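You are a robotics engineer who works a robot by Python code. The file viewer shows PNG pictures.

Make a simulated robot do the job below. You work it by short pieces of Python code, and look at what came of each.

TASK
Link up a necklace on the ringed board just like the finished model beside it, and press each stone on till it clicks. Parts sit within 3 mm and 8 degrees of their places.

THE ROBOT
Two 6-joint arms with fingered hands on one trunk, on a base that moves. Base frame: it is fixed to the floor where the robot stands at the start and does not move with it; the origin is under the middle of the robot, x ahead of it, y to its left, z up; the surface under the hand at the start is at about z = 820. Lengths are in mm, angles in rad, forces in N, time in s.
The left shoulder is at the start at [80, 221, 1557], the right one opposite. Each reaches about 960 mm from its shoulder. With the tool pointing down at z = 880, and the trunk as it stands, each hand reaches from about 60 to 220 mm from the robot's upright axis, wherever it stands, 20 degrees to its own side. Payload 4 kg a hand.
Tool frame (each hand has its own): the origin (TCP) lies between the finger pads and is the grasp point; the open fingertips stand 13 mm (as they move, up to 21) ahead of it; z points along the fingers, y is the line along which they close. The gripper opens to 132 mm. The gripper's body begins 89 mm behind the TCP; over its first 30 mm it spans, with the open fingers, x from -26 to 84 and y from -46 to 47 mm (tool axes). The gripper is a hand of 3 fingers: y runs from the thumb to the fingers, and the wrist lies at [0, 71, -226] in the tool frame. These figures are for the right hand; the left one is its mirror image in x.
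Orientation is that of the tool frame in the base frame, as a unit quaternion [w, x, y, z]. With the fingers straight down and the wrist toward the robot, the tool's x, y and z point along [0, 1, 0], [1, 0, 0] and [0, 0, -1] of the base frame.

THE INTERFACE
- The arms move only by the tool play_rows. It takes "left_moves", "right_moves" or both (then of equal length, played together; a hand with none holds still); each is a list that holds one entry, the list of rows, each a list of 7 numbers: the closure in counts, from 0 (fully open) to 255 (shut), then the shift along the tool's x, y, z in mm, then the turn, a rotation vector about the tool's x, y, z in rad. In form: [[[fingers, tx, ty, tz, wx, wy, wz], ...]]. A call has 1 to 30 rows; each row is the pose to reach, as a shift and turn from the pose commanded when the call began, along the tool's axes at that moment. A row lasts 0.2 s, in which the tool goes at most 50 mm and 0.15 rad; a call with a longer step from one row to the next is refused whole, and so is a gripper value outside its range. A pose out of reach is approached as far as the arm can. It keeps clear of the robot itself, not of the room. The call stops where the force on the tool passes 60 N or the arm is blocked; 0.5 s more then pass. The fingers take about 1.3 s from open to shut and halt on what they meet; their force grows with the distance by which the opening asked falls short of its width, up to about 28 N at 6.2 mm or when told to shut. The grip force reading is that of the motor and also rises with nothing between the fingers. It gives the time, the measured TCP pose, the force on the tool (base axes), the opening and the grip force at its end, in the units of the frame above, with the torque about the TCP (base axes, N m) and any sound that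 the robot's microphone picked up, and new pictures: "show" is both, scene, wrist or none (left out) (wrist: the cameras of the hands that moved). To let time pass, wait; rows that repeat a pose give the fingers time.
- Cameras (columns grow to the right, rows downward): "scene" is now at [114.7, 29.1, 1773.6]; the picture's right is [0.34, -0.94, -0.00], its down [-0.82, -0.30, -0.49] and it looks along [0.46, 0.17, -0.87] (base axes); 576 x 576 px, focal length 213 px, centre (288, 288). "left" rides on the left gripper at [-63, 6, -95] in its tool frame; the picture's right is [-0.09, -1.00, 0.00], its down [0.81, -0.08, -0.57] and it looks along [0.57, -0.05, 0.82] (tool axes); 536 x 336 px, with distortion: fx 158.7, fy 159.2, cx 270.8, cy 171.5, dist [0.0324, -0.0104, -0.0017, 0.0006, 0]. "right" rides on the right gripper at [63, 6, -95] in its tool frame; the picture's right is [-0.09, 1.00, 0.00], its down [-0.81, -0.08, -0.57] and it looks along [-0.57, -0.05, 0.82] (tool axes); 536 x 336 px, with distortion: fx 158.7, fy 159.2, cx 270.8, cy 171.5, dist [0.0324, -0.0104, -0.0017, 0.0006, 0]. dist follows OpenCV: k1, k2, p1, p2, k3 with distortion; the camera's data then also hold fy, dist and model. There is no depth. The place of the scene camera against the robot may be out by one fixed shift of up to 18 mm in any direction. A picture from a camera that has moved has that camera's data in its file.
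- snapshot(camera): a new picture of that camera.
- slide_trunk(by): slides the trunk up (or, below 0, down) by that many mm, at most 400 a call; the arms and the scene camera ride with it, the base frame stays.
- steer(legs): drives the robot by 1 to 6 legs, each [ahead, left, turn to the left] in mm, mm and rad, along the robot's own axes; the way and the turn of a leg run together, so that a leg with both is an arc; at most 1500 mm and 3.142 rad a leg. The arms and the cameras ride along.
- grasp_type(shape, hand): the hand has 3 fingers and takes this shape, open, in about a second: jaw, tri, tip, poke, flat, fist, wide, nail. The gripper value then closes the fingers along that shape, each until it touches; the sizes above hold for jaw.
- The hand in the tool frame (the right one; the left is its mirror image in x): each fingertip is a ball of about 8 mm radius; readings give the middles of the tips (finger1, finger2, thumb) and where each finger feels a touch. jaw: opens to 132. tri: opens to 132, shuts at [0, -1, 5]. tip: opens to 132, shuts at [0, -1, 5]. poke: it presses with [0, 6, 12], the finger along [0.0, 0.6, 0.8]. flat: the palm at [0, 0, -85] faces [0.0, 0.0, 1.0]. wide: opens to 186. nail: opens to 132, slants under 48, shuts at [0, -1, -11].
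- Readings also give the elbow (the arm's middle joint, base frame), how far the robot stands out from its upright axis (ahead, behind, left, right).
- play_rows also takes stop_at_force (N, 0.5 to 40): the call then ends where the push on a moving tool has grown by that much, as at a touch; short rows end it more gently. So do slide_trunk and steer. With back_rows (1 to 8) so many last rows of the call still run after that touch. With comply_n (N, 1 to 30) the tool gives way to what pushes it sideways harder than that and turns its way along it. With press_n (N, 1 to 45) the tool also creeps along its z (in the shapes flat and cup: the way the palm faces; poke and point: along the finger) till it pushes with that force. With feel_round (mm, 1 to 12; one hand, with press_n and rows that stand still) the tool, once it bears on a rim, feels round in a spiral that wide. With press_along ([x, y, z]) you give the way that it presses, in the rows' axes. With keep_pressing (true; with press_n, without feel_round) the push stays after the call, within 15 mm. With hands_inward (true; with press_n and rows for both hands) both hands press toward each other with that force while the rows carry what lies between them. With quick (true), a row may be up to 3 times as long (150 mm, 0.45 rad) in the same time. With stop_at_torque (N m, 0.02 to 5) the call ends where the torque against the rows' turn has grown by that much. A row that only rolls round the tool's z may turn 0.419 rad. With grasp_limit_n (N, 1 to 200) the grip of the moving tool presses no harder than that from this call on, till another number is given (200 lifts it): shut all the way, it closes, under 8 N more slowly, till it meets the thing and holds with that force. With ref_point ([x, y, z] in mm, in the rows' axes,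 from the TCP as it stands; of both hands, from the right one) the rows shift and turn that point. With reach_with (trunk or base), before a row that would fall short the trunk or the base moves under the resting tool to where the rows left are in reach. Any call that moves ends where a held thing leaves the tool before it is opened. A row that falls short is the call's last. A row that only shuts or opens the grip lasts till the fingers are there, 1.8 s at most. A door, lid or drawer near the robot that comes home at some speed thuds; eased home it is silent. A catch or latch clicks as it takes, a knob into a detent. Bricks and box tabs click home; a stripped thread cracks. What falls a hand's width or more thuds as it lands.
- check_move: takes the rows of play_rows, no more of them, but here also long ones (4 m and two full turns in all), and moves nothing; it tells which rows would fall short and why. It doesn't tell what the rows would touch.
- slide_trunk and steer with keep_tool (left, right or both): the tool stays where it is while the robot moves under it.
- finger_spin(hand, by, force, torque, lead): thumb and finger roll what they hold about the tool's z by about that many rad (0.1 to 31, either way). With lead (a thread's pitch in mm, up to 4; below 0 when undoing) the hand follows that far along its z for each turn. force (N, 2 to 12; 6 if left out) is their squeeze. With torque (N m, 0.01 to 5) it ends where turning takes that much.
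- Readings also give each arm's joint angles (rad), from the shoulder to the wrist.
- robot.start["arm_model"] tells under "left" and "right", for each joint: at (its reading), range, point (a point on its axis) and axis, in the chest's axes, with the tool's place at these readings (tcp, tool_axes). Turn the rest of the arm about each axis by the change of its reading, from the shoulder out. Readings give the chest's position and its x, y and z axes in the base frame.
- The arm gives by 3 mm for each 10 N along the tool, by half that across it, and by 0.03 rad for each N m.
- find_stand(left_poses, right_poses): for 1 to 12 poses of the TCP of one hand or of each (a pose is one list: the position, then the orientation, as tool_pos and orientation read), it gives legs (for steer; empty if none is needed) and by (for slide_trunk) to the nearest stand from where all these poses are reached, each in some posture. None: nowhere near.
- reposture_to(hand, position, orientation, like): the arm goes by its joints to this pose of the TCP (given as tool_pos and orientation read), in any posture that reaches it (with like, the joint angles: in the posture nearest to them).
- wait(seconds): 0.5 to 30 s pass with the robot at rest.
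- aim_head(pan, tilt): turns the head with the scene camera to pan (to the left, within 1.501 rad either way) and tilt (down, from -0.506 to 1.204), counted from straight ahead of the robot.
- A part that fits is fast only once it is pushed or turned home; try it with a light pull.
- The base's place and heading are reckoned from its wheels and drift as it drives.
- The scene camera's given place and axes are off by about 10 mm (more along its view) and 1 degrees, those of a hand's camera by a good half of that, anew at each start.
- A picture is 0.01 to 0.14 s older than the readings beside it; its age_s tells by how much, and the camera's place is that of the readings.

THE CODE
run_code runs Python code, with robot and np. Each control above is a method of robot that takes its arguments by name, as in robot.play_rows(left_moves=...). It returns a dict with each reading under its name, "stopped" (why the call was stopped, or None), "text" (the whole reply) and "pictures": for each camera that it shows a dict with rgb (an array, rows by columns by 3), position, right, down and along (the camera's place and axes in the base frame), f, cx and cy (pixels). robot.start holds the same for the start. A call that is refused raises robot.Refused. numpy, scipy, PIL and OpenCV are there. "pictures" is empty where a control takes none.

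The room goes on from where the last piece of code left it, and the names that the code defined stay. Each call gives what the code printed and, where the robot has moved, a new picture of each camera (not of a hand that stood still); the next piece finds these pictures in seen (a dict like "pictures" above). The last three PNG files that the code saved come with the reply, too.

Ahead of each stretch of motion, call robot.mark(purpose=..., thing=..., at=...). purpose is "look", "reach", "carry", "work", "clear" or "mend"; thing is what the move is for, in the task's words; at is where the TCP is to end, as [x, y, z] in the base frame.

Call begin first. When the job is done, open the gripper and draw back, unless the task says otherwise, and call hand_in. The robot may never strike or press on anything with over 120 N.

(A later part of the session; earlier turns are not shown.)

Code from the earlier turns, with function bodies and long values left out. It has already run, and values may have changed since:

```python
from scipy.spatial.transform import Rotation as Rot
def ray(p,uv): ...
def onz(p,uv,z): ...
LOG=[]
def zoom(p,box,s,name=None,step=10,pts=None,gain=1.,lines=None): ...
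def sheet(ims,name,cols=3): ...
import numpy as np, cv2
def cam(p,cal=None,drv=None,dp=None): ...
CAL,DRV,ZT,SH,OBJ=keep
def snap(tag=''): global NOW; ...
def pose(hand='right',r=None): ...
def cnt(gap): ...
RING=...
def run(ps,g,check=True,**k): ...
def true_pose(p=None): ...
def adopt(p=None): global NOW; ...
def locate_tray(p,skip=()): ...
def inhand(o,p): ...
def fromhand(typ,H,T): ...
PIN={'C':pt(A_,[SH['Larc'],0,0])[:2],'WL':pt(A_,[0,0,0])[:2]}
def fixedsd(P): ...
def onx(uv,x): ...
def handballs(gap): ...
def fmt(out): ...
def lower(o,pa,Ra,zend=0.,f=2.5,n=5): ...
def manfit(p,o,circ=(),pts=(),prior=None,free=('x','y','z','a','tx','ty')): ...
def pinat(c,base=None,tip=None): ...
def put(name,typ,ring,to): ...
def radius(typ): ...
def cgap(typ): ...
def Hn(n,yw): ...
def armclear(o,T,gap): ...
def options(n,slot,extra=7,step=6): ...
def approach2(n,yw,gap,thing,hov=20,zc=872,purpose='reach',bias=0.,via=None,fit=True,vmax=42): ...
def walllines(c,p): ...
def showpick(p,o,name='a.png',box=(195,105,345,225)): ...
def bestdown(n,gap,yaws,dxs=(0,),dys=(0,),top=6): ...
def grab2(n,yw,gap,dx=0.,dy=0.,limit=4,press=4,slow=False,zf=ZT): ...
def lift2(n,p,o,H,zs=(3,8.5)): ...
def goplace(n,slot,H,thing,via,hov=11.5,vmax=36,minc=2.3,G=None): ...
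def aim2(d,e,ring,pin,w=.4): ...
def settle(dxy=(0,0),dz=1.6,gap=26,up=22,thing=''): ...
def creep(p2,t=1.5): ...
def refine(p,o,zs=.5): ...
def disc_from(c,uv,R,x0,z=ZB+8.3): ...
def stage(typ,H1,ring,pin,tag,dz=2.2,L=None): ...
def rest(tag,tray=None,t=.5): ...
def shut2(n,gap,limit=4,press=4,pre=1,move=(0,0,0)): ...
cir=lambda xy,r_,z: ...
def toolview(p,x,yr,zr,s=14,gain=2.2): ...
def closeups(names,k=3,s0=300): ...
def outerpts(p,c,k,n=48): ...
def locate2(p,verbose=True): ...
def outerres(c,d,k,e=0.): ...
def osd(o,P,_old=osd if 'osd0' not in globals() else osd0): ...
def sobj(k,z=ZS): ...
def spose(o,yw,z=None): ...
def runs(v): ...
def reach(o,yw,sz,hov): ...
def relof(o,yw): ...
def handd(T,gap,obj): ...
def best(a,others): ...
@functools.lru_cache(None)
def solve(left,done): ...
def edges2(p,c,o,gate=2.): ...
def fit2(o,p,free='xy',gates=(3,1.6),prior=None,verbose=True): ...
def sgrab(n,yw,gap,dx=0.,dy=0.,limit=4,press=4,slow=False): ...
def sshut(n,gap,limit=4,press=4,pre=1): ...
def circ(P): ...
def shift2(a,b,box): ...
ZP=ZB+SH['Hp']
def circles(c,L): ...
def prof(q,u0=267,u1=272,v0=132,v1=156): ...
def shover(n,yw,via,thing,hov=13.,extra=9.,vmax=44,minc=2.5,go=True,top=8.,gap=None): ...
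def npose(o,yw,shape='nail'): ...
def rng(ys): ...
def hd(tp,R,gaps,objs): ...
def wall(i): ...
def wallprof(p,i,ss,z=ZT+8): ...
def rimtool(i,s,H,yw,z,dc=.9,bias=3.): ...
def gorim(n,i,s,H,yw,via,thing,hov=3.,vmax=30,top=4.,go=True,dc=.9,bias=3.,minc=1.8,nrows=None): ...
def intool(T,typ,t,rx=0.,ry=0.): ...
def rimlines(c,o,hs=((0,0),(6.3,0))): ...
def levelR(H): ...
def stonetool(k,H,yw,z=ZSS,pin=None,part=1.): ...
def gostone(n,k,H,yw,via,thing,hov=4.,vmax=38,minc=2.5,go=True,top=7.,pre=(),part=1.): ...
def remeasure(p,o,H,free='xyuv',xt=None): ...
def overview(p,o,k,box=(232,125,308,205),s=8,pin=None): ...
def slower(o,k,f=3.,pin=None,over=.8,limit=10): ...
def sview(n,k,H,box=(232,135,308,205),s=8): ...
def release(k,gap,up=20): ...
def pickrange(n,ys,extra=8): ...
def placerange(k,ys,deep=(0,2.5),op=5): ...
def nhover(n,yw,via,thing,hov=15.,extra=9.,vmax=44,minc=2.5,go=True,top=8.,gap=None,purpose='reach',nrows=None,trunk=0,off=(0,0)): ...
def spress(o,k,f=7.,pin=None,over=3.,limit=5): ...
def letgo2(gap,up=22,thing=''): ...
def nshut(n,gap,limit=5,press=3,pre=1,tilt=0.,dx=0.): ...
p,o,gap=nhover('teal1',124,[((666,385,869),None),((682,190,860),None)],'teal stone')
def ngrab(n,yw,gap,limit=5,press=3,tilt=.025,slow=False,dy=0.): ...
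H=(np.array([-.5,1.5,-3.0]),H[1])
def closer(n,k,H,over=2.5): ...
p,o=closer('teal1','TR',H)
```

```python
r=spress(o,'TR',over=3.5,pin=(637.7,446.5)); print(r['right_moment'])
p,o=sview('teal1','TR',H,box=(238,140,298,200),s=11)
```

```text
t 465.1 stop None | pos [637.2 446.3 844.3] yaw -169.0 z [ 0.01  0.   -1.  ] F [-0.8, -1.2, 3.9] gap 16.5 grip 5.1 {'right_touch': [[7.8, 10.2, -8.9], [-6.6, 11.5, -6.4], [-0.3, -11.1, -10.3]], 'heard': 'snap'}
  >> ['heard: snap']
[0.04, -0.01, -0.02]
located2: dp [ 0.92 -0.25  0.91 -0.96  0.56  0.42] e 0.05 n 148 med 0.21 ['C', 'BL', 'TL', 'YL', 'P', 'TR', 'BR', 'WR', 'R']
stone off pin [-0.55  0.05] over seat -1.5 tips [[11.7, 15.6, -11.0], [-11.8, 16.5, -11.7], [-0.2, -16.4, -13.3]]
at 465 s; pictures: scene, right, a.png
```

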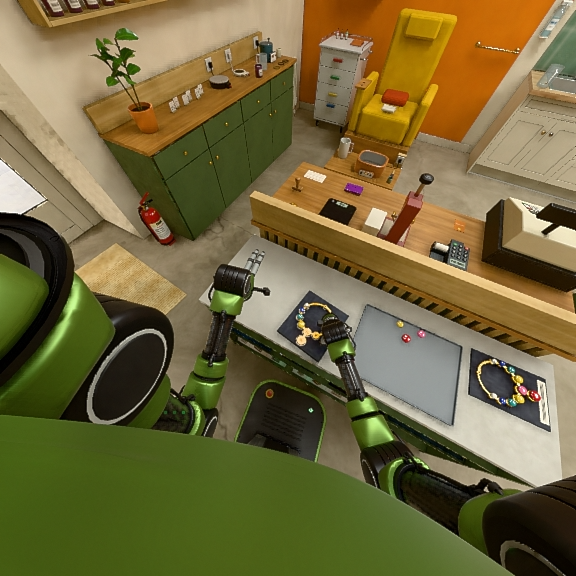

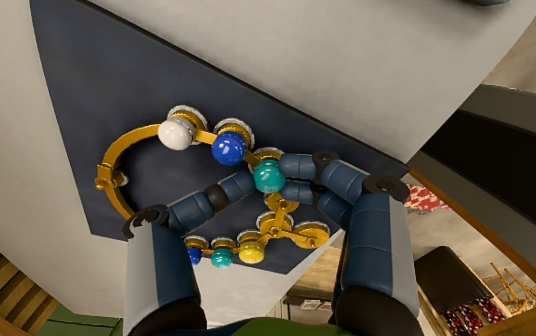

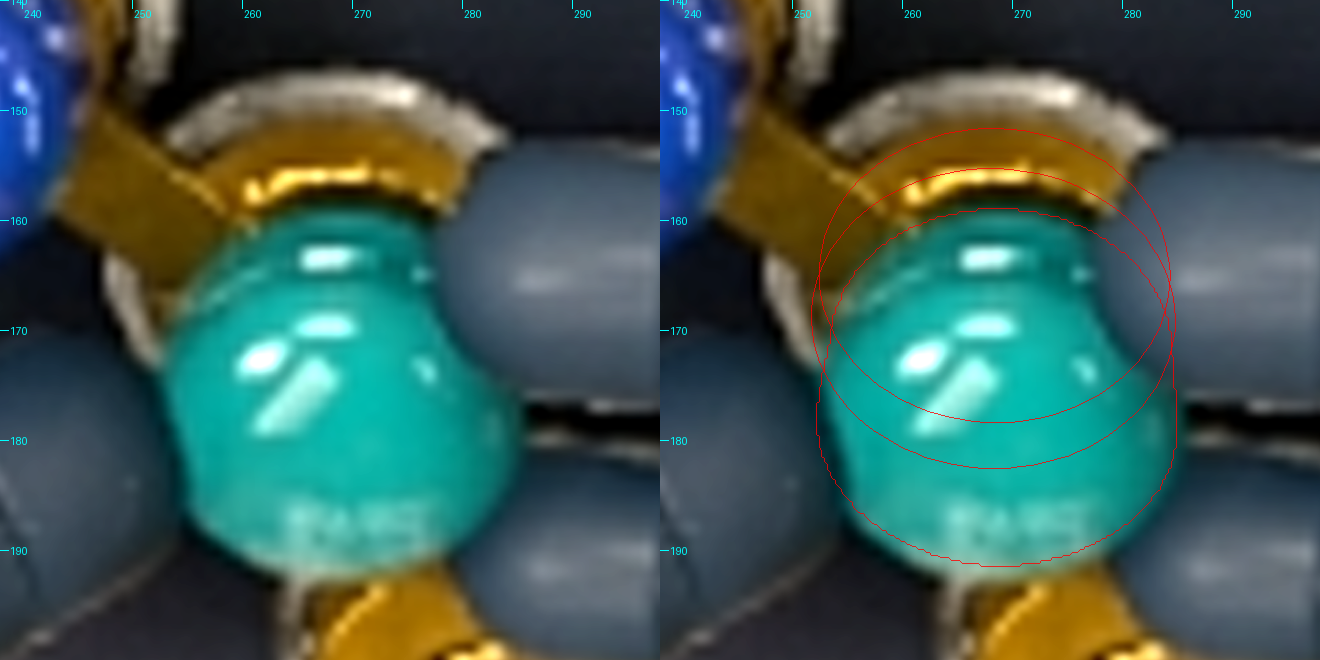

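```python
p,o=release('TR',25,up=22)
pickrange('yel1',range(80,115,5)); placerange('YR',range(160,205,10),deep=(0,3))
ph=[q for q in LOG if q['tag']=='teal1 hover'][-1]; wallprof(ph,0,[90,170,200,230])
```

```text
t 466.5 stop None | pos [637.9 446.4 866. ] yaw -169.0 z [ 0.01  0.   -1.  ] F [0.6, -0.7, -0.3] gap 24.2 grip 0.1 {}
located2: dp [ 0.85 -0.04 -0.15  0.21  0.28  0.63] e -0.05 n 164 med 0.18 ['C', 'BL', 'TL', 'YL', 'P', 'YR', 'TR', 'BR', 'WR', 'R']
s_teal x=637.60(0.10) y=446.54(0.38) z=848.93(0.63) e=-0.15(0.13) n 61 med 0.24
over ZS 1.73435694601676 off ring [-0.56 -0.25]
   80 [45.3, 102.5, 6.0] {'rim': 3.2}
   85 [46.8, 97.4, 10.0] {'rim': 4.9}
   90 [48.8, 92.6, 15.0] {}
   95 [51.1, 87.9, 19.0] {}
   100 [53.6, 83.1, 23.0] {}
   105 [56.2, 78.3, 27.0] {'rim': 4.4}
   110 [59.0, 73.3, 31.0] {'rim': 2.4}
  160 {} | {'cen': 3.7} |  [49.8, 63.9, 140.0] [47.1, 61.6, 156.0]
  170 {} | {} |  [56.3, 53.8, 146.0] [53.5, 51.6, 162.0]
  180 {} | {} |  [62.4, 42.2, 151.0] [59.5, 40.1, 167.0]
  190 {} | {} |  [67.6, 28.5, 155.0] [64.5, 26.8, 171.0]
  200 {} | {} |  [71.4, 12.6, 157.0] [68.1, 11.6, 173.0]
s 90 at [813.  74.] uv [202. 239.]
  grey [ 32  31  30  31  32  34  36  36  37  41  50  67  86 105 120 130 135 136 136 135 135 135 136]
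  r-b  [10 11 13 14 14 15 15 15 14 14 14 15 16 19 22 25 28 31 32 33 34 34 34]
s 170 at [826. 153.] uv [258. 260.]
  grey [ 39  37  37  37  37  37  37  37  38  43  52  66  83 101 115 124 129 130 130 129 129 129 129]
  r-b  [ 8  9 10 11 12 12 12 12 12 13 13 15 16 19 21 24 27 29 31 32 32 33 33]
s 200 at [831. 182.] uv [276. 267.]
  grey [ 45  43  42  41  41  42  43  43  43  48  59  74  89 102 114 123 128 128 128 128 128 128 129]
  r-b  [ 6  6  7  7  7  7  8  8  9  9 11 12 15 18 21 24 27 30 31 33 33 34 34]
s 230 at [836. 212.] uv [292. 273.]
  grey [ 43  41  41  40  41  41  42  42  44  50  58  72  89 105 119 129 134 136 136 136 135 135 135]
  r-b  [ 7  7  8  8  9  9  9  9 10 10 12 13 16 18 21 24 27 30 32 33 34 34 35]
  d    [-10  -9  -8  -7  -6  -5  -4  -3  -2  -1   0   1   2   3   4   5   6   7   8   9  10  11  12]
at 466 s; pictures: scene, right, a.png
```

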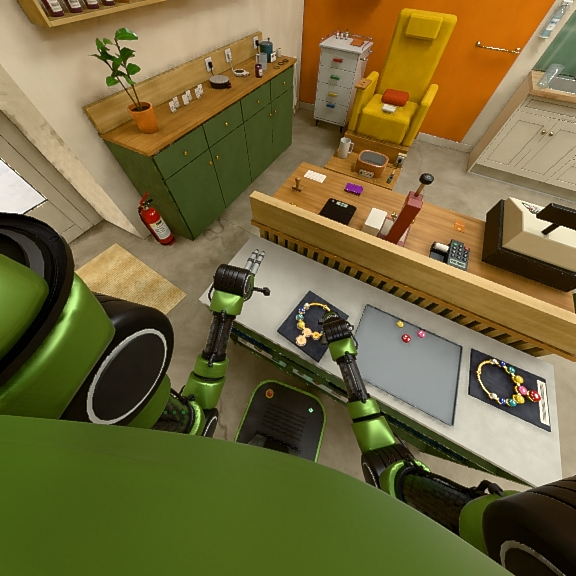

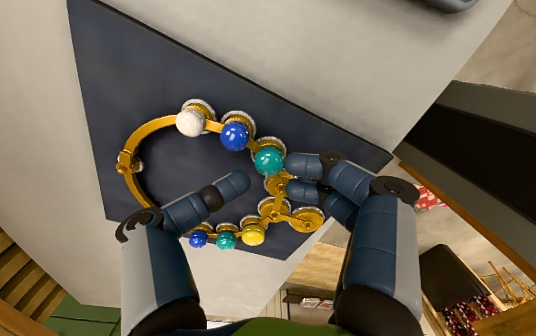

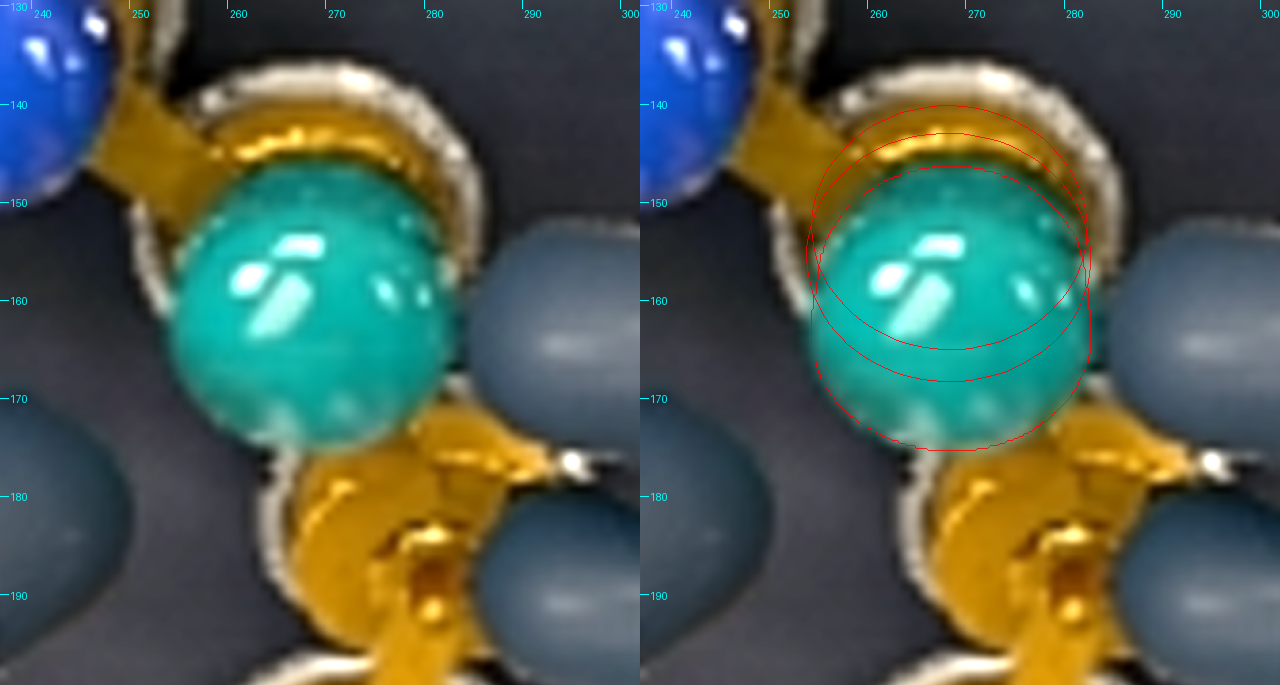

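```python
ps_=seen['scene']; zoom(ps_,(330,200,520,380),6,'a.png',step=20)
ph=[q for q in LOG if q['tag']=='yel2 hover'][0]; zoom(ph,(0,190,536,336),2.6,'b.png',step=20,gain=1.4)
print(ps_['position'],ph['tp'])
```

```text
[ 324.   522.9 1750.5] [597.5 -29.4 853. ]
at 466 s; pictures: a.png, b.png
```

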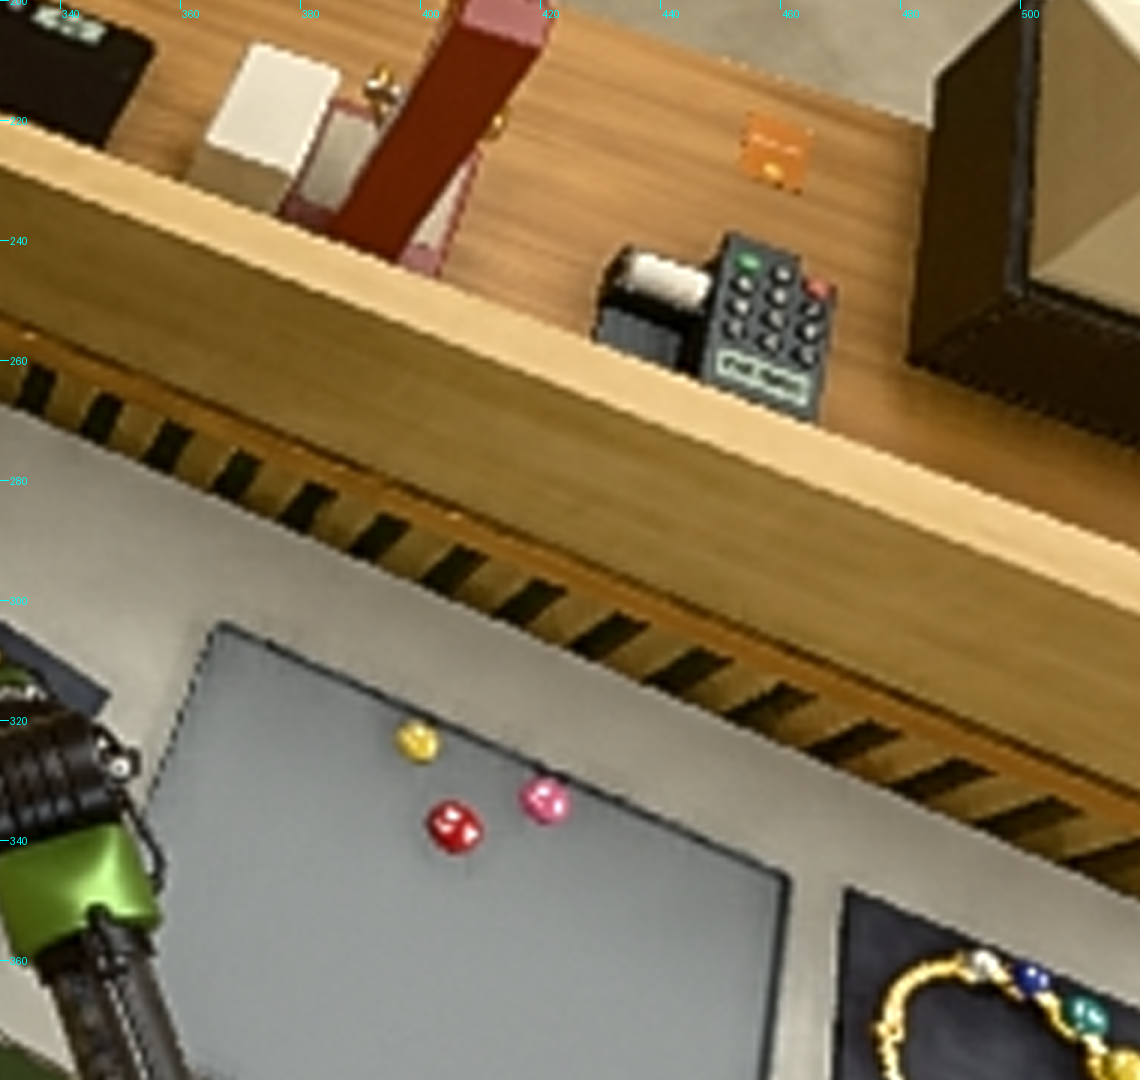

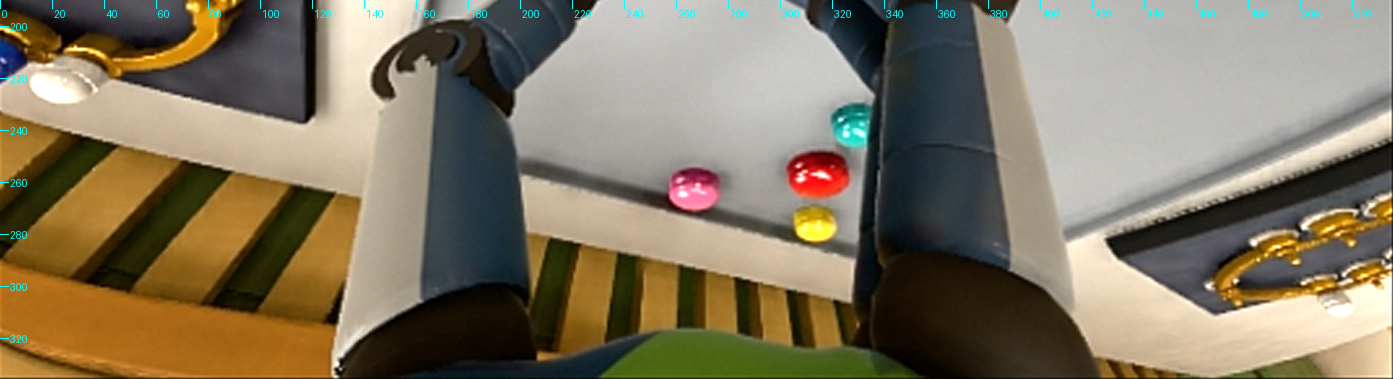

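```python
def plane(c,uv):
    d=ray(c,np.array(uv,float)); n=np.cross(d[0],d[1]); return n/np.linalg.norm(n),np.array(c['position'])
n1,a1=plane(ps_,[(340,259),(500,330)]); n2,a2=plane(cam(ph,dp=ph['dp']),[(10,293),(120,313)])
for y in (0,130,300):
    x,z=np.linalg.solve([[n1[0],n1[2]],[n2[0],n2[2]]],[n1@a1-n1[1]*y,n2@a2-n2[1]*y]); print(y,round(x),round(z))
print(onz(ps_,np.array([[420.,305.]]),823))
```

```text
0 938 876
130 967 874
300 1005 872
[936.42  63.64 823.  ]
at 466 s; pictures: none, as the robot has not moved
```

```python
p,o,gap=nhover('yel1',97,[((655,405,872),None),((765,210,860),None)],'yellow stone',extra=8.)
wallprof(p,0,[95,110,185,200])
```

```text
16 rows gap 31.8 {} | down {'hand-yel1': (3.5, 1.0)} to [798.94 129.89 822.51] 97 (np.float64(52.0), np.float64(86.0), 21)
ik err max 0.2 qmin [-0.5  -0.15  0.    0.8  -0.75 -1.18 -2.66] qmax [ 0.13  0.44  0.    1.66 -0.31 -0.86 -1.56] end [ 0.13  0.44  0.    0.8  -0.75 -1.15 -1.56]
t 470.4 stop None | pos [798.5 127.9 835.8] yaw 96.9 z [-0.  0. -1.] F [-0.5, -0.1, 1.0] gap 31.4 grip 0.1 {}
located: dp [-0.59  0.06 -0.08 -0.56 -0.73  0.56] n 170 med 0.08 []
s_yellow x=798.75(0.07) y=131.34(0.07) e=-0.29(0.06) n 93 med 0.13
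moved -0.02580934373997934 0.17540854899624492 | off [-2.16 -1.19 13.09]
s 95 at [814.  79.] uv [206. 184.]
  grey [86 79 73 68 61 54 48 44 45 46 51 61 65 54 48 42 38 32 27 26 26 26 26]
  r-b  [ 3  3  3  3  4  4  3  2  1  0 -1 -1  0  2  5  8 10 11 12 13 14 14 15]
s 110 at [817.  94.] uv [224. 187.]
  grey [55 53 50 48 46 43 40 41 40 38 39 39 38 38 39 37 35 34 34 34 32 32 37]
  r-b  [ -6  -6  -7  -8  -9 -11 -12 -13 -14 -14 -14 -14 -14 -13 -13 -13 -13 -13 -13 -12 -10  -8  -5]
s 185 at [828. 168.] uv [309. 199.]
  grey [ 40  44  47  51  54  58  63  66  72  74  68  62  59  69  95 121 129 127 127 127 127 128 128]
  r-b  [-16 -17 -18 -18 -18 -18 -18 -17 -17 -18 -18 -17 -12  -2   8  18  23  26  27  27  28  28  28]
s 200 at [831. 182.] uv [324. 202.]
  grey [ 19  28  30  30  29  31  33  34  38  43  45  43  42  45  52  61  67  73  80  89  98 111 123]
  r-b  [  2   0  -2  -4  -7  -8  -9 -10 -10 -11 -11 -10  -8  -5   1   7  12  15  17  20  23  25  27]
  d    [-10  -9  -8  -7  -6  -5  -4  -3  -2  -1   0   1   2   3   4   5   6   7   8   9  10  11  12]
at 470 s; pictures: scene, right, a.png
```

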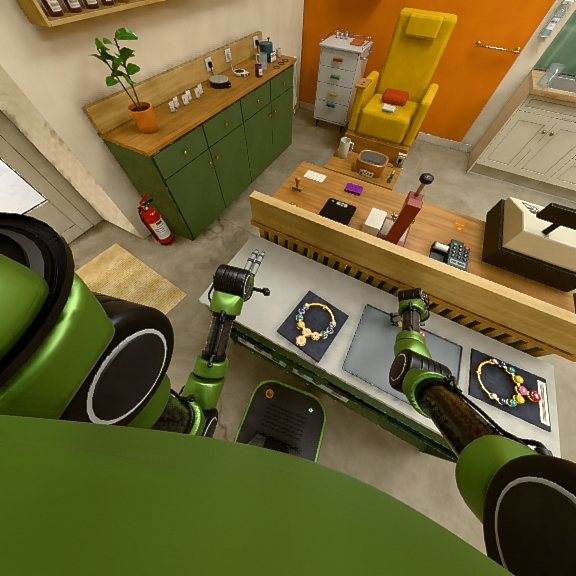

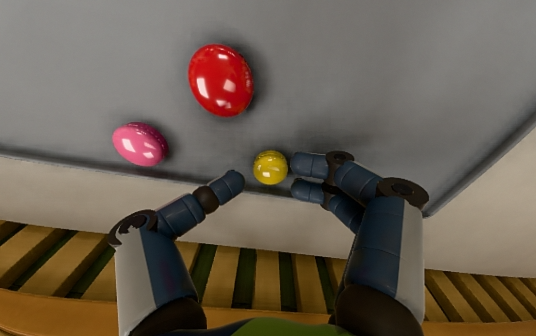

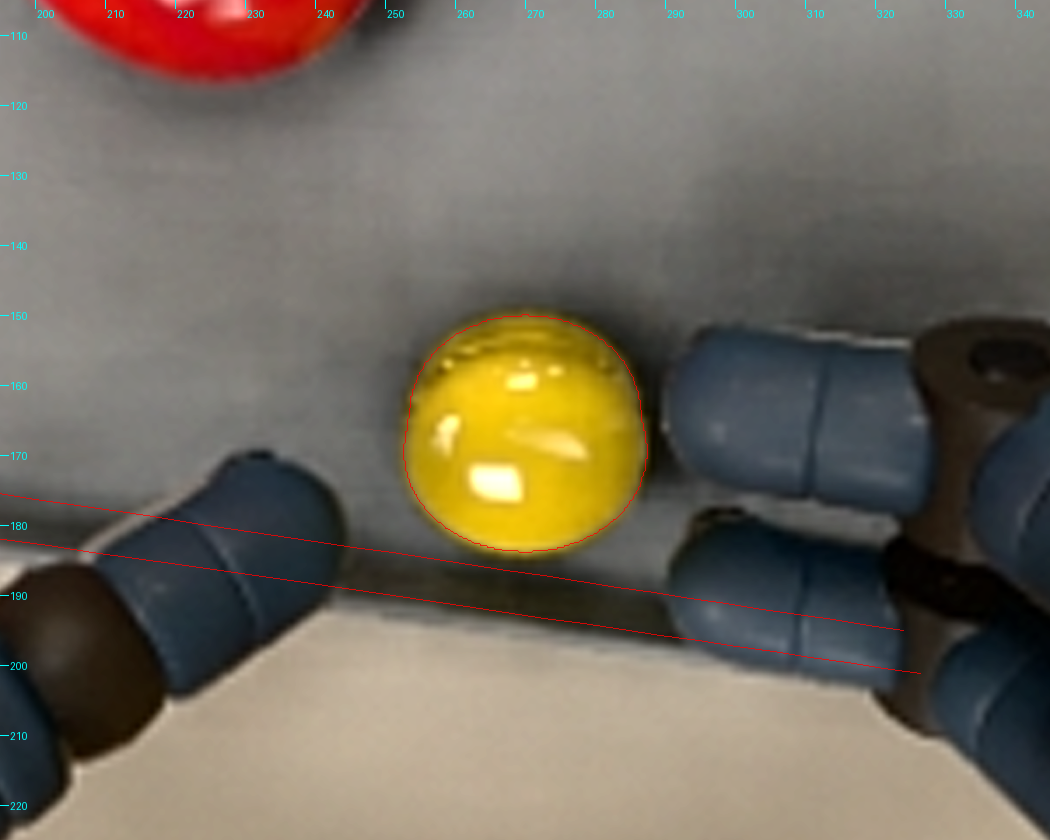

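```python
p,o,H=ngrab('yel1',97,gap,limit=6,tilt=.03,press=3.5)
```

```text
t 471.7 stop None | pos [799.5 129.8 825.4] yaw 96.9 z [ 0.01 -0.03 -1.  ] F [0.7, -0.5, 0.0] gap 31.4 grip 0.0 {}
located: dp [ 0.18 -0.56 -0.21 -0.41 -0.41  0.44] n 193 med 0.08 []
s_yellow x=798.89(0.07) y=131.31(0.06) n 101 med 0.19
before shut [ 0.29  1.64 -0.63] [-0.   -0.03 -1.  ]
t 474.2 stop None | pos [799.6 128.9 822.4] yaw 96.9 z [ 0.01 -0.03 -1.  ] F [-0.7, -0.8, 3.4] gap 20.6 grip 6.0 {'right_touch': [[8.5, 13.4, -7.6], [-9.6, 13.0, -9.3], [0.9, -12.7, -8.7]]}
[[11.2, 18.8, -11.1], [-12.4, 17.7, -11.0], [-1.1, -19.3, -11.9]] (array([0.19, 1.32]), np.float64(20.659512682186346))
located: dp [-0.44  0.09  0.21 -0.46 -0.57  0.34] n 194 med 0.07 []
s_yellow x=798.80(0.07) y=131.79(0.09) e=-0.12(0.07) n 66 med 0.15
in hand [-0.69  1.96 -3.01] [-0.   -0.03 -1.  ]
t 475.0 stop None | pos [798.4 129.9 828.6] yaw 96.9 z [ 0.01 -0.03 -1.  ] F [-0.4, 0.2, -0.5] gap 20.0 grip 6.0 {'right_touch': [[8.0, 12.7, -8.9], [-8.1, 12.1, -9.8], [-0.2, -12.4, -10.4]]}
[[11.2, 18.8, -11.1], [-12.4, 17.7, -11.0], [0.6, -18.4, -12.3]] (array([0.17, 1.83]), np.float64(20.2387970533254))
located: dp [-0.57 -0.56 -0.16 -0.44 -0.85  0.32] n 182 med 0.08 []
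s_yellow x=797.47(0.06) y=132.10(0.11) n 62 med 0.13
lifted [-0.47  2.03 -3.01]
at 475 s; pictures: scene, right, a.png
```

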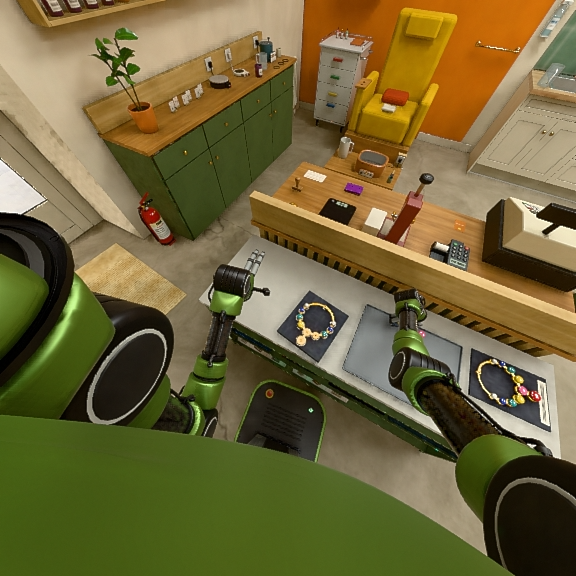

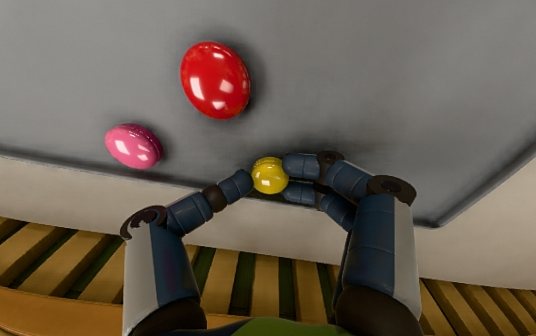

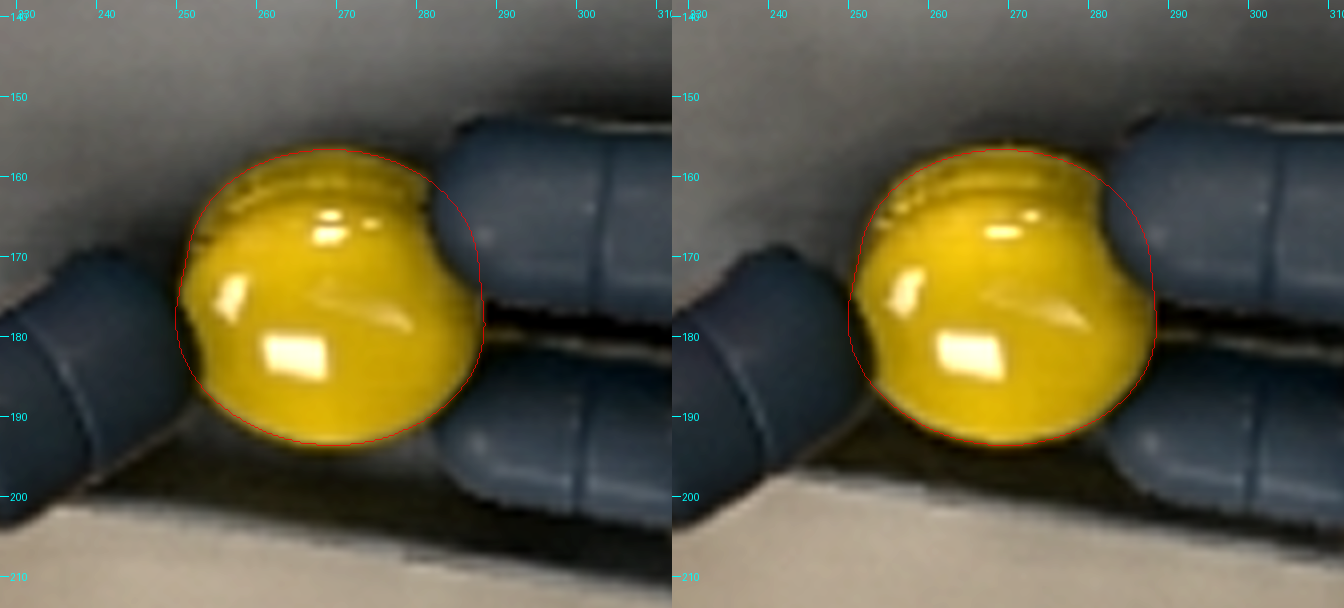

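```python
pL=LOG[-1]; H=(np.array([-.2,1.95,-2.8]),H[1])
p,o=gorim('yel1',1,98,H,106,[((780,185,831),None),((745,255,835),None)],'yellow stone',hov=7,top=0.,vmax=30,bias=1.5)
box=(240,148,300,200); sheet([zoom(pL,box,11,gain=1.2),zoom(p,box,11,gain=1.2)],'a.png')
o1=fit2(dict(o,e=-.2),p,free='xyuv'); h=inhand(o1,p); print(h[0],h[1][:,2]); o0=fit2(dict(fromhand('s_yellow',H,true_pose(pL)),e=-.2),pL,free='xyuv'); h=inhand(o0,pL); print(h[0],h[1][:,2])
```

```text
10 rows {'hand-rim': (5.9, 6.8)} to [704.1  310.69 837.71] 106 (np.float64(33.6), np.float64(87.9), 100)
ik err max 0.1 qmin [-0.28  0.11  0.    0.8  -0.78 -1.42 -1.53] qmax [ 0.09  0.42  0.    1.28 -0.71 -1.16 -1.47] end [-0.28  0.11  0.    1.28 -0.71 -1.42 -1.47]
t 477.3 stop None | pos [704.4 311.6 839.5] yaw 106.1 z [-0.   -0.01 -1.  ] F [-1.2, -0.2, -0.1] gap 20.0 grip 5.5 {'right_touch': [[7.1, 13.5, -9.1], [-8.4, 12.1, -10.5], [-0.3, -12.6, -9.1]]}
located: dp [ 0.21 -0.34  0.68  0.97  0.52 -0.03] n 37 med 0.06 []
stone d 2.1 over rim 8.9 tips [[11.2, 18.8, -11.1], [-12.4, 17.7, -11.0], [0.6, -18.4, -12.3]]
s_yellow x=704.16(0.10) y=312.81(0.16) tx=0.03(0.04) ty=0.02(0.02) n 63 med 0.16
[-0.49  2.42 -2.8 ] [-0.   -0.04 -1.  ]
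s_yellow x=797.78(0.09) y=132.12(0.14) tx=0.00(0.03) ty=-0.04(0.02) n 61 med 0.12
[-0.79  2.03 -2.8 ] [ 0.04 -0.03 -1.  ]
at 477 s; pictures: scene, right, a.png
```

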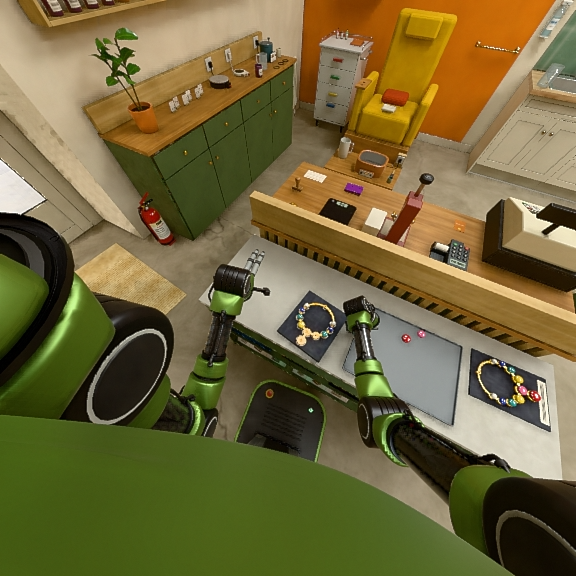

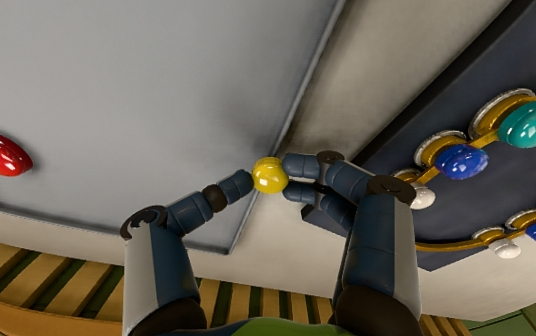

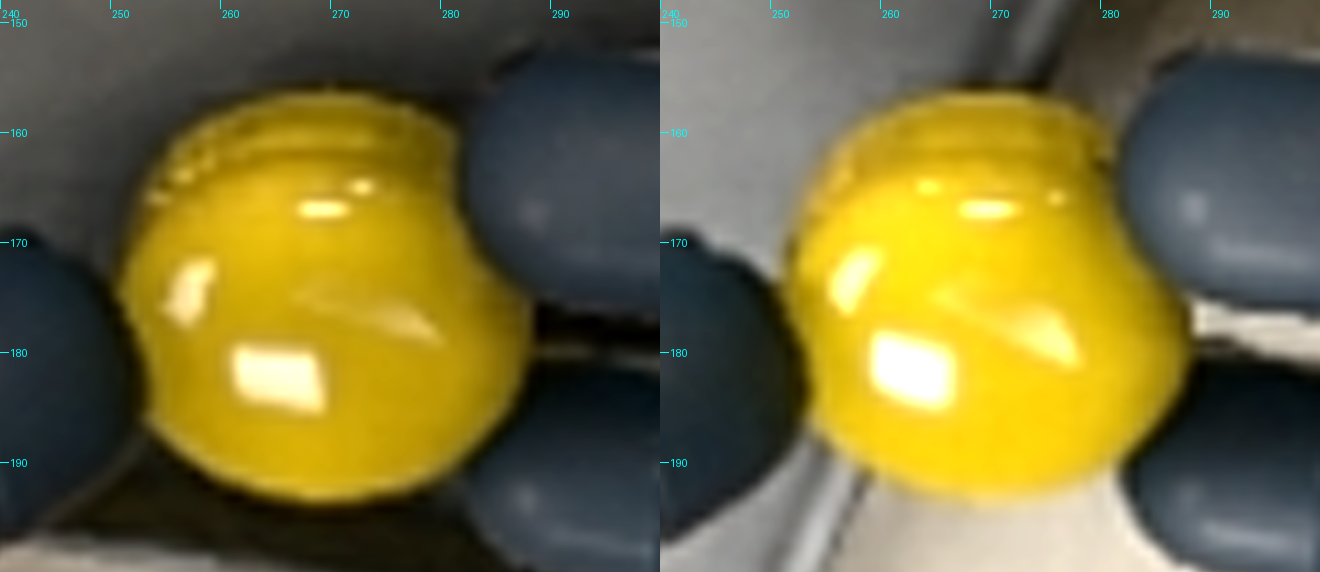

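```python
H=(np.array([-.2,2.1,-2.8]),H[1])
p,o=gostone('yel1','YR',H,170,[((650,368,850),None),((603,430,863),None),((-14,-8,8),'e')],'yellow stone',vmax=30,hov=5.5,top=6.5,part=0.)
o1,h=remeasure(p,o,H,free='xy')
overview(p,o,'YR',box=(236,133,302,203),s=10); print(RING['YR'],PIN['YR'])
```

```text
13 rows {} to [623.48 479.14 856.63] 170 (np.float64(54.5), np.float64(52.2), 156)
  seated {'hand-L5': (5.7, 0.0)} | open {} (np.float64(56.0), np.float64(53.4), 148)
ik err max 0.2 qmin [-0.72 -0.17  0.    1.32 -0.71 -1.41 -2.1 ] qmax [-0.31  0.08  0.    1.65 -0.59 -1.05 -1.51] end [-0.71 -0.08  0.    1.55 -0.6  -1.05 -2.09]
t 481.0 stop None | pos [624.1 479.8 856.8] yaw 169.7 z [-0.  0. -1.] F [-0.4, 0.1, 0.2] gap 20.3 grip 5.9 {'right_touch': [[7.2, 13.4, -7.5], [-8.0, 12.1, -8.4], [-0.3, -11.6, -8.6]]}
located2: dp [ 0.97  0.04  0.34 -0.08  0.37 -0.87] e -0.05 n 146 med 0.20 ['C', 'WL', 'BL', 'TL', 'YL', 'YR', 'TR', 'BR', 'WR']
stone off pin [1.32 0.13] over tip 5.6 tips [[11.2, 18.8, -11.1], [-12.7, 17.4, -10.5], [0.3, -19.2, -11.9]]
s_yellow x=623.05(0.10) y=480.15(0.06) e=-0.06(0.07) n 66 med 0.12
in hand [-0.57  1.89 -2.8 ] axis [-0.   -0.03 -1.  ] was [-0.2  2.1 -2.8] [-0.   -0.03 -1.  ]
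[621.68 479.67] [621.45 479.7 ]
at 481 s; pictures: scene, right, a.png
```

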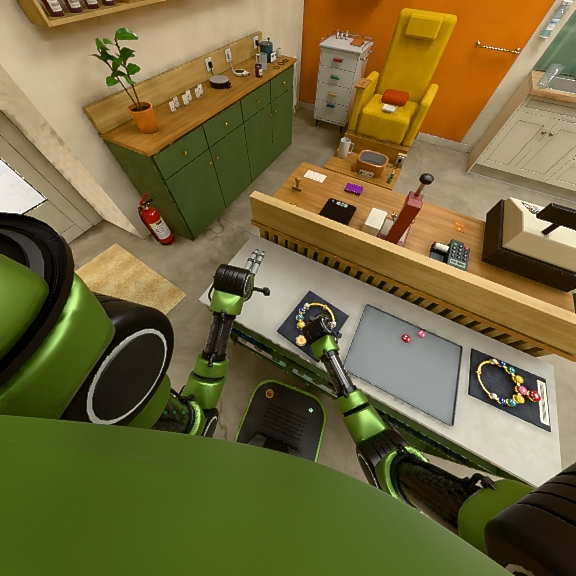

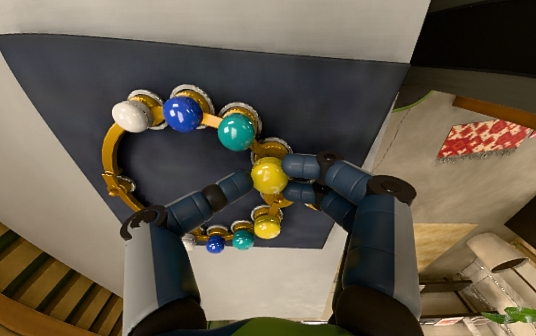

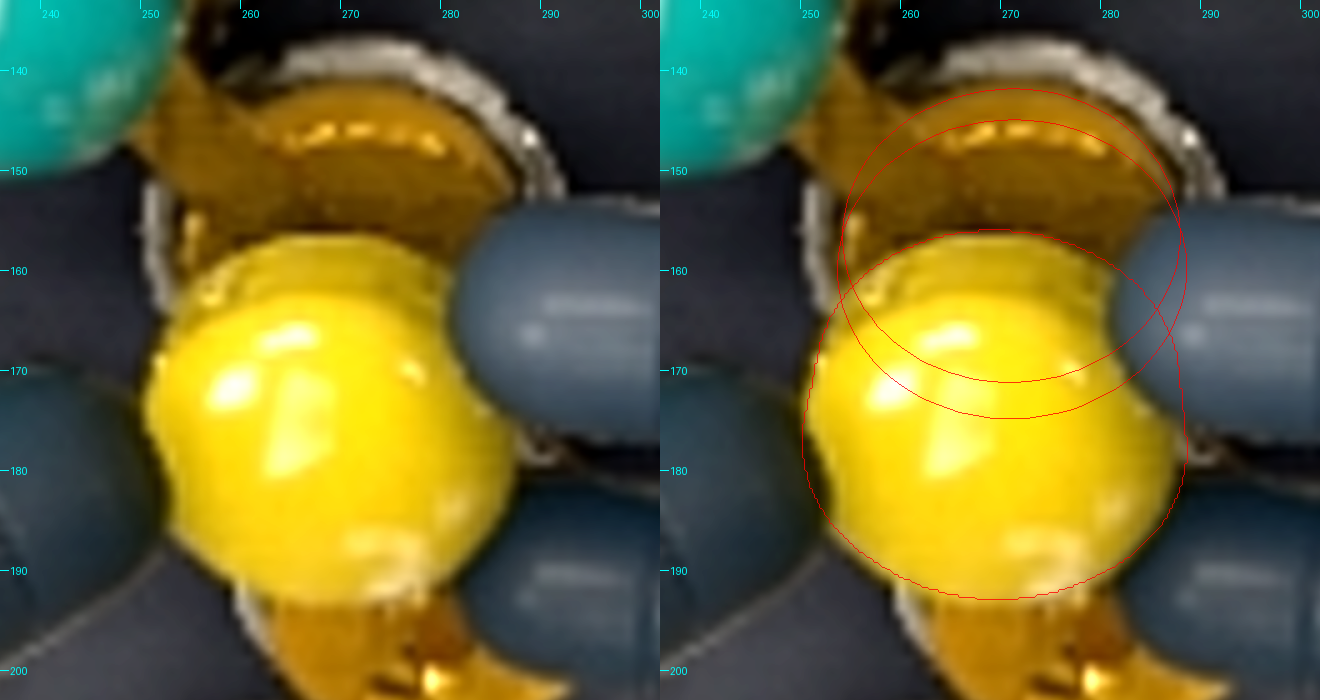

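```python
r=spress(o,'YR',over=3.5,pin=(621.3,479.2),limit=6); print(r['right_moment'])
p,o=sview('yel1','YR',H,box=(236,138,302,203),s=10)
```

```text
t 482.8 stop None | pos [623.1 478.4 845.8] yaw 169.7 z [ 0.  0. -1.] F [1.0, 0.0, 3.6] gap 19.8 grip 6.0 {'right_touch': [[6.3, 13.0, -7.6], [-7.6, 12.0, -11.6], [-0.5, -12.5, -11.4]], 'heard': 'snap'}
  >> ['heard: snap']
[0.01, -0.02, 0.0]
located2: dp [ 0.1  -0.16  0.41 -0.4  -0.81 -0.58] e -0.10 n 149 med 0.17 ['C', 'WL', 'BL', 'TL', 'YL', 'P', 'YR', 'TR', 'BR', 'WR']
stone off pin [-0.1  -0.19] over seat -1.3 tips [[11.2, 18.8, -11.1], [-12.2, 18.5, -10.7], [-0.6, -18.7, -11.8]]
at 483 s; pictures: scene, right, a.png
```

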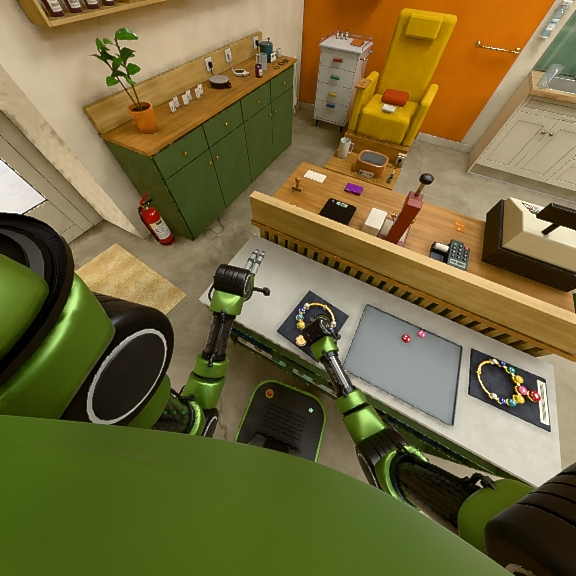

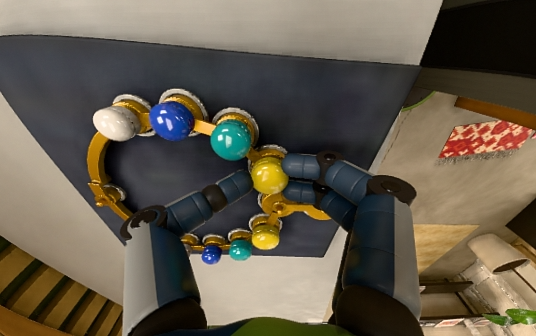

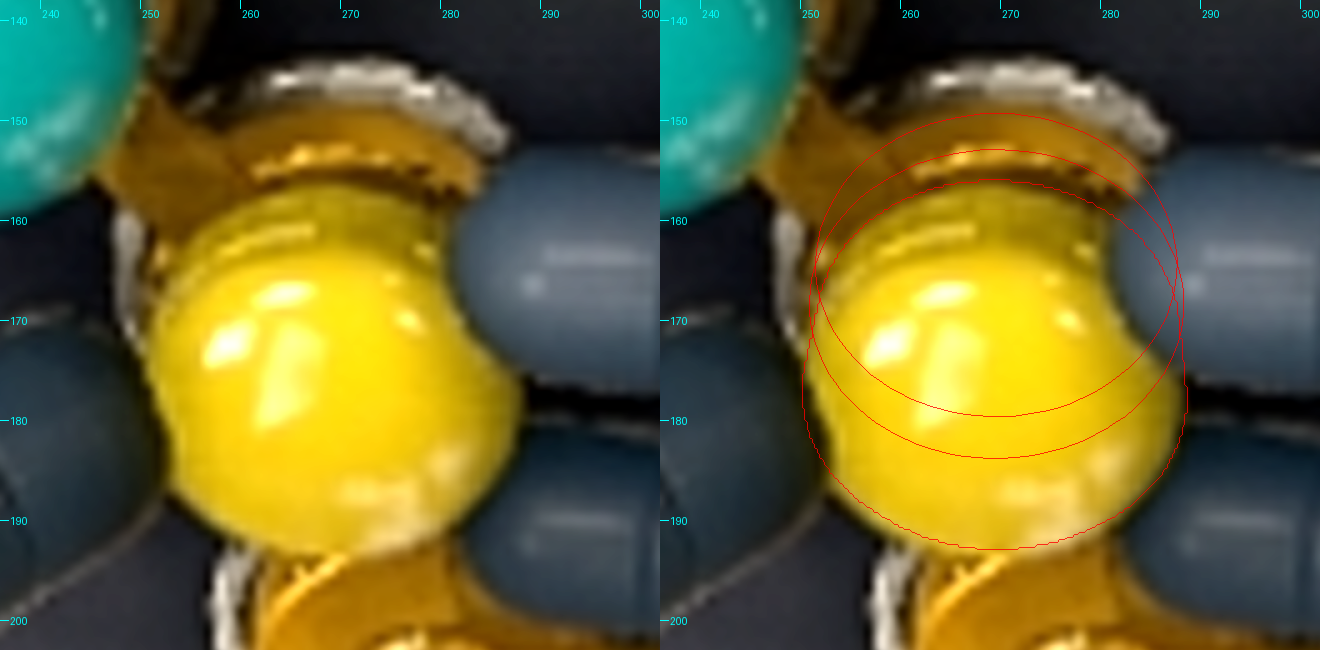

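```python
p,o=release('YR',29,up=22)
pickrange('pink',range(85,120,5)); placerange('P',range(154,172,3),deep=(0,2,3.5)); placerange('R',range(90,135,10),deep=(0,3.5))
```

```text
t 484.2 stop None | pos [624.  478.9 866.3] yaw 169.7 z [-0.  0. -1.] F [0.8, -0.1, -0.5] gap 28.7 grip 0.0 {}
located2: dp [ 0.1   0.21  0.25 -0.64 -0.35 -0.4 ] e -0.07 n 156 med 0.16 ['C', 'BL', 'TL', 'YL', 'P', 'YR', 'TR', 'BR', 'WR']
s_yellow x=621.17(0.13) y=479.69(0.37) z=848.48(0.63) e=-0.14(0.12) n 76 med 0.22
over ZS 1.2814413836908898 off ring [-0.5   0.02]
   85 [55.2, 92.4, 5.0] {}
   90 [56.9, 86.8, 9.0] {}
   95 [59.1, 81.5, 13.0] {}
   100 [61.6, 76.2, 17.0] {}
   105 [64.3, 70.7, 21.0] {'rim': 4.8}
   110 [67.0, 65.1, 25.0] {'rim': 2.7}
   115 [69.7, 59.1, 28.0] {'rim': 0.8}
  154 {'pend': 3.1} | {'pend': 1.2} | {'cen': 3.6, 'pend': -0.1} |  [43.8, 73.3, 117.0] [41.1, 70.9, 132.0]
  157 {'pend': 3.6} | {'pend': 1.9} | {'cen': 3.6, 'pend': 0.7} |  [45.8, 70.6, 119.0] [43.0, 68.3, 134.0]
  160 {} | {'pend': 2.7} | {'cen': 3.6, 'pend': 1.5} |  [47.7, 67.9, 121.0] [45.0, 65.6, 137.0]
  163 {} | {'pend': 3.1} | {'cen': 3.6, 'pend': 2.0} |  [49.7, 65.2, 123.0] [46.9, 62.8, 139.0]
  166 {'pend': 4.0} | {'pend': 2.3} | {'cen': 3.6, 'pend': 1.2} |  [51.6, 62.3, 125.0] [48.8, 59.9, 141.0]
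  169 {'pend': 3.3} | {'pend': 1.6} | {'cen': 3.6, 'pend': 0.3} |  [53.5, 59.3, 127.0] [50.7, 57.0, 143.0]
  90 {} | {'pend': 3.4} |  [6.2, 128.3, 82.0] [2.9, 126.4, 96.0]
  100 {} | {'pend': 3.4} |  [10.0, 120.0, 88.0] [6.8, 118.0, 102.0]
  110 {} | {'pend': 3.4} |  [14.4, 112.1, 95.0] [11.4, 109.9, 109.0]
  120 {} | {'pend': 3.4} |  [19.4, 104.3, 102.0] [16.5, 102.1, 117.0]
  130 {} | {'pend': 3.4, 'sYR': 3.5} |  [24.9, 96.6, 110.0] [22.1, 94.4, 125.0]
at 484 s; pictures: scene, right, a.png
```

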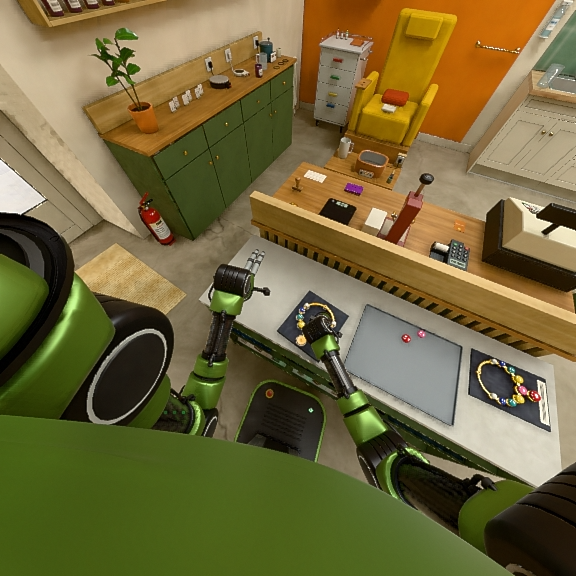

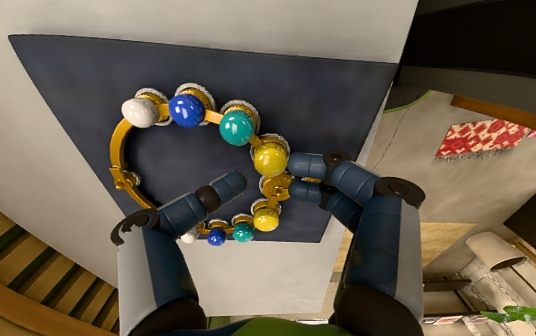

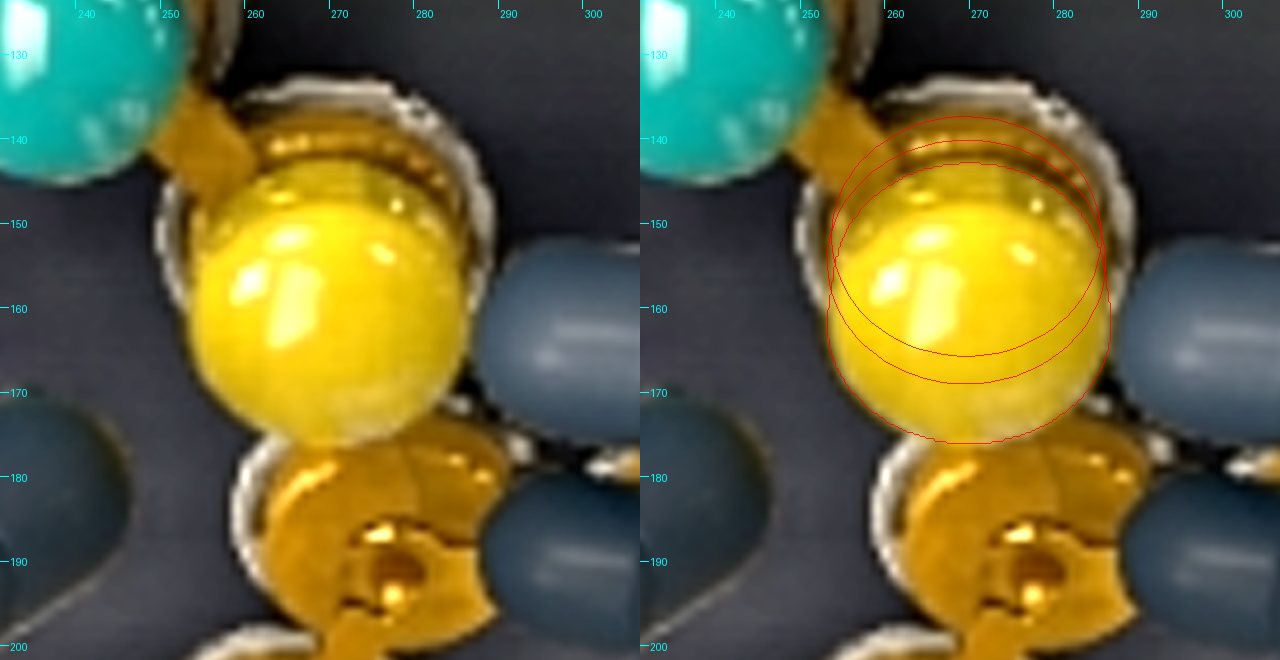

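```python
p,o,gap=nhover('pink',100,[((640,420,873),None),((755,120,858),None)],'pink stone',extra=8.,hov=16)
```

```text
15 rows gap 35.3 {} | down {'hand-pink': (3.5, 1.0)} to [782.83  37.13 822.51] 100 (np.float64(61.6), np.float64(76.2), 17)
ik err max 0.2 qmin [-0.66 -0.13  0.    0.78 -0.74 -1.1  -2.11] qmax [ 0.31  0.45  0.    1.64 -0.58 -0.99 -1.74] end [ 0.31  0.45  0.    0.78 -0.74 -0.99 -1.74]
t 488.3 stop None | pos [783.7  38.4 836.7] yaw 100.2 z [ 0.  0. -1.] F [0.4, -0.3, 0.2] gap 34.6 grip 0.0 {}
located: dp [-0.62 -0.88 -0.04  0.57 -0.4  -0.1 ] n 85 med 0.06 []
s_pink x=782.66(0.07) y=38.76(0.07) e=-0.33(0.06) n 106 med 0.16
moved 0.029341591198317474 0.49839348780742654 | off [-0.76  0.2  14.46]
at 488 s; pictures: scene, right, a.png
```

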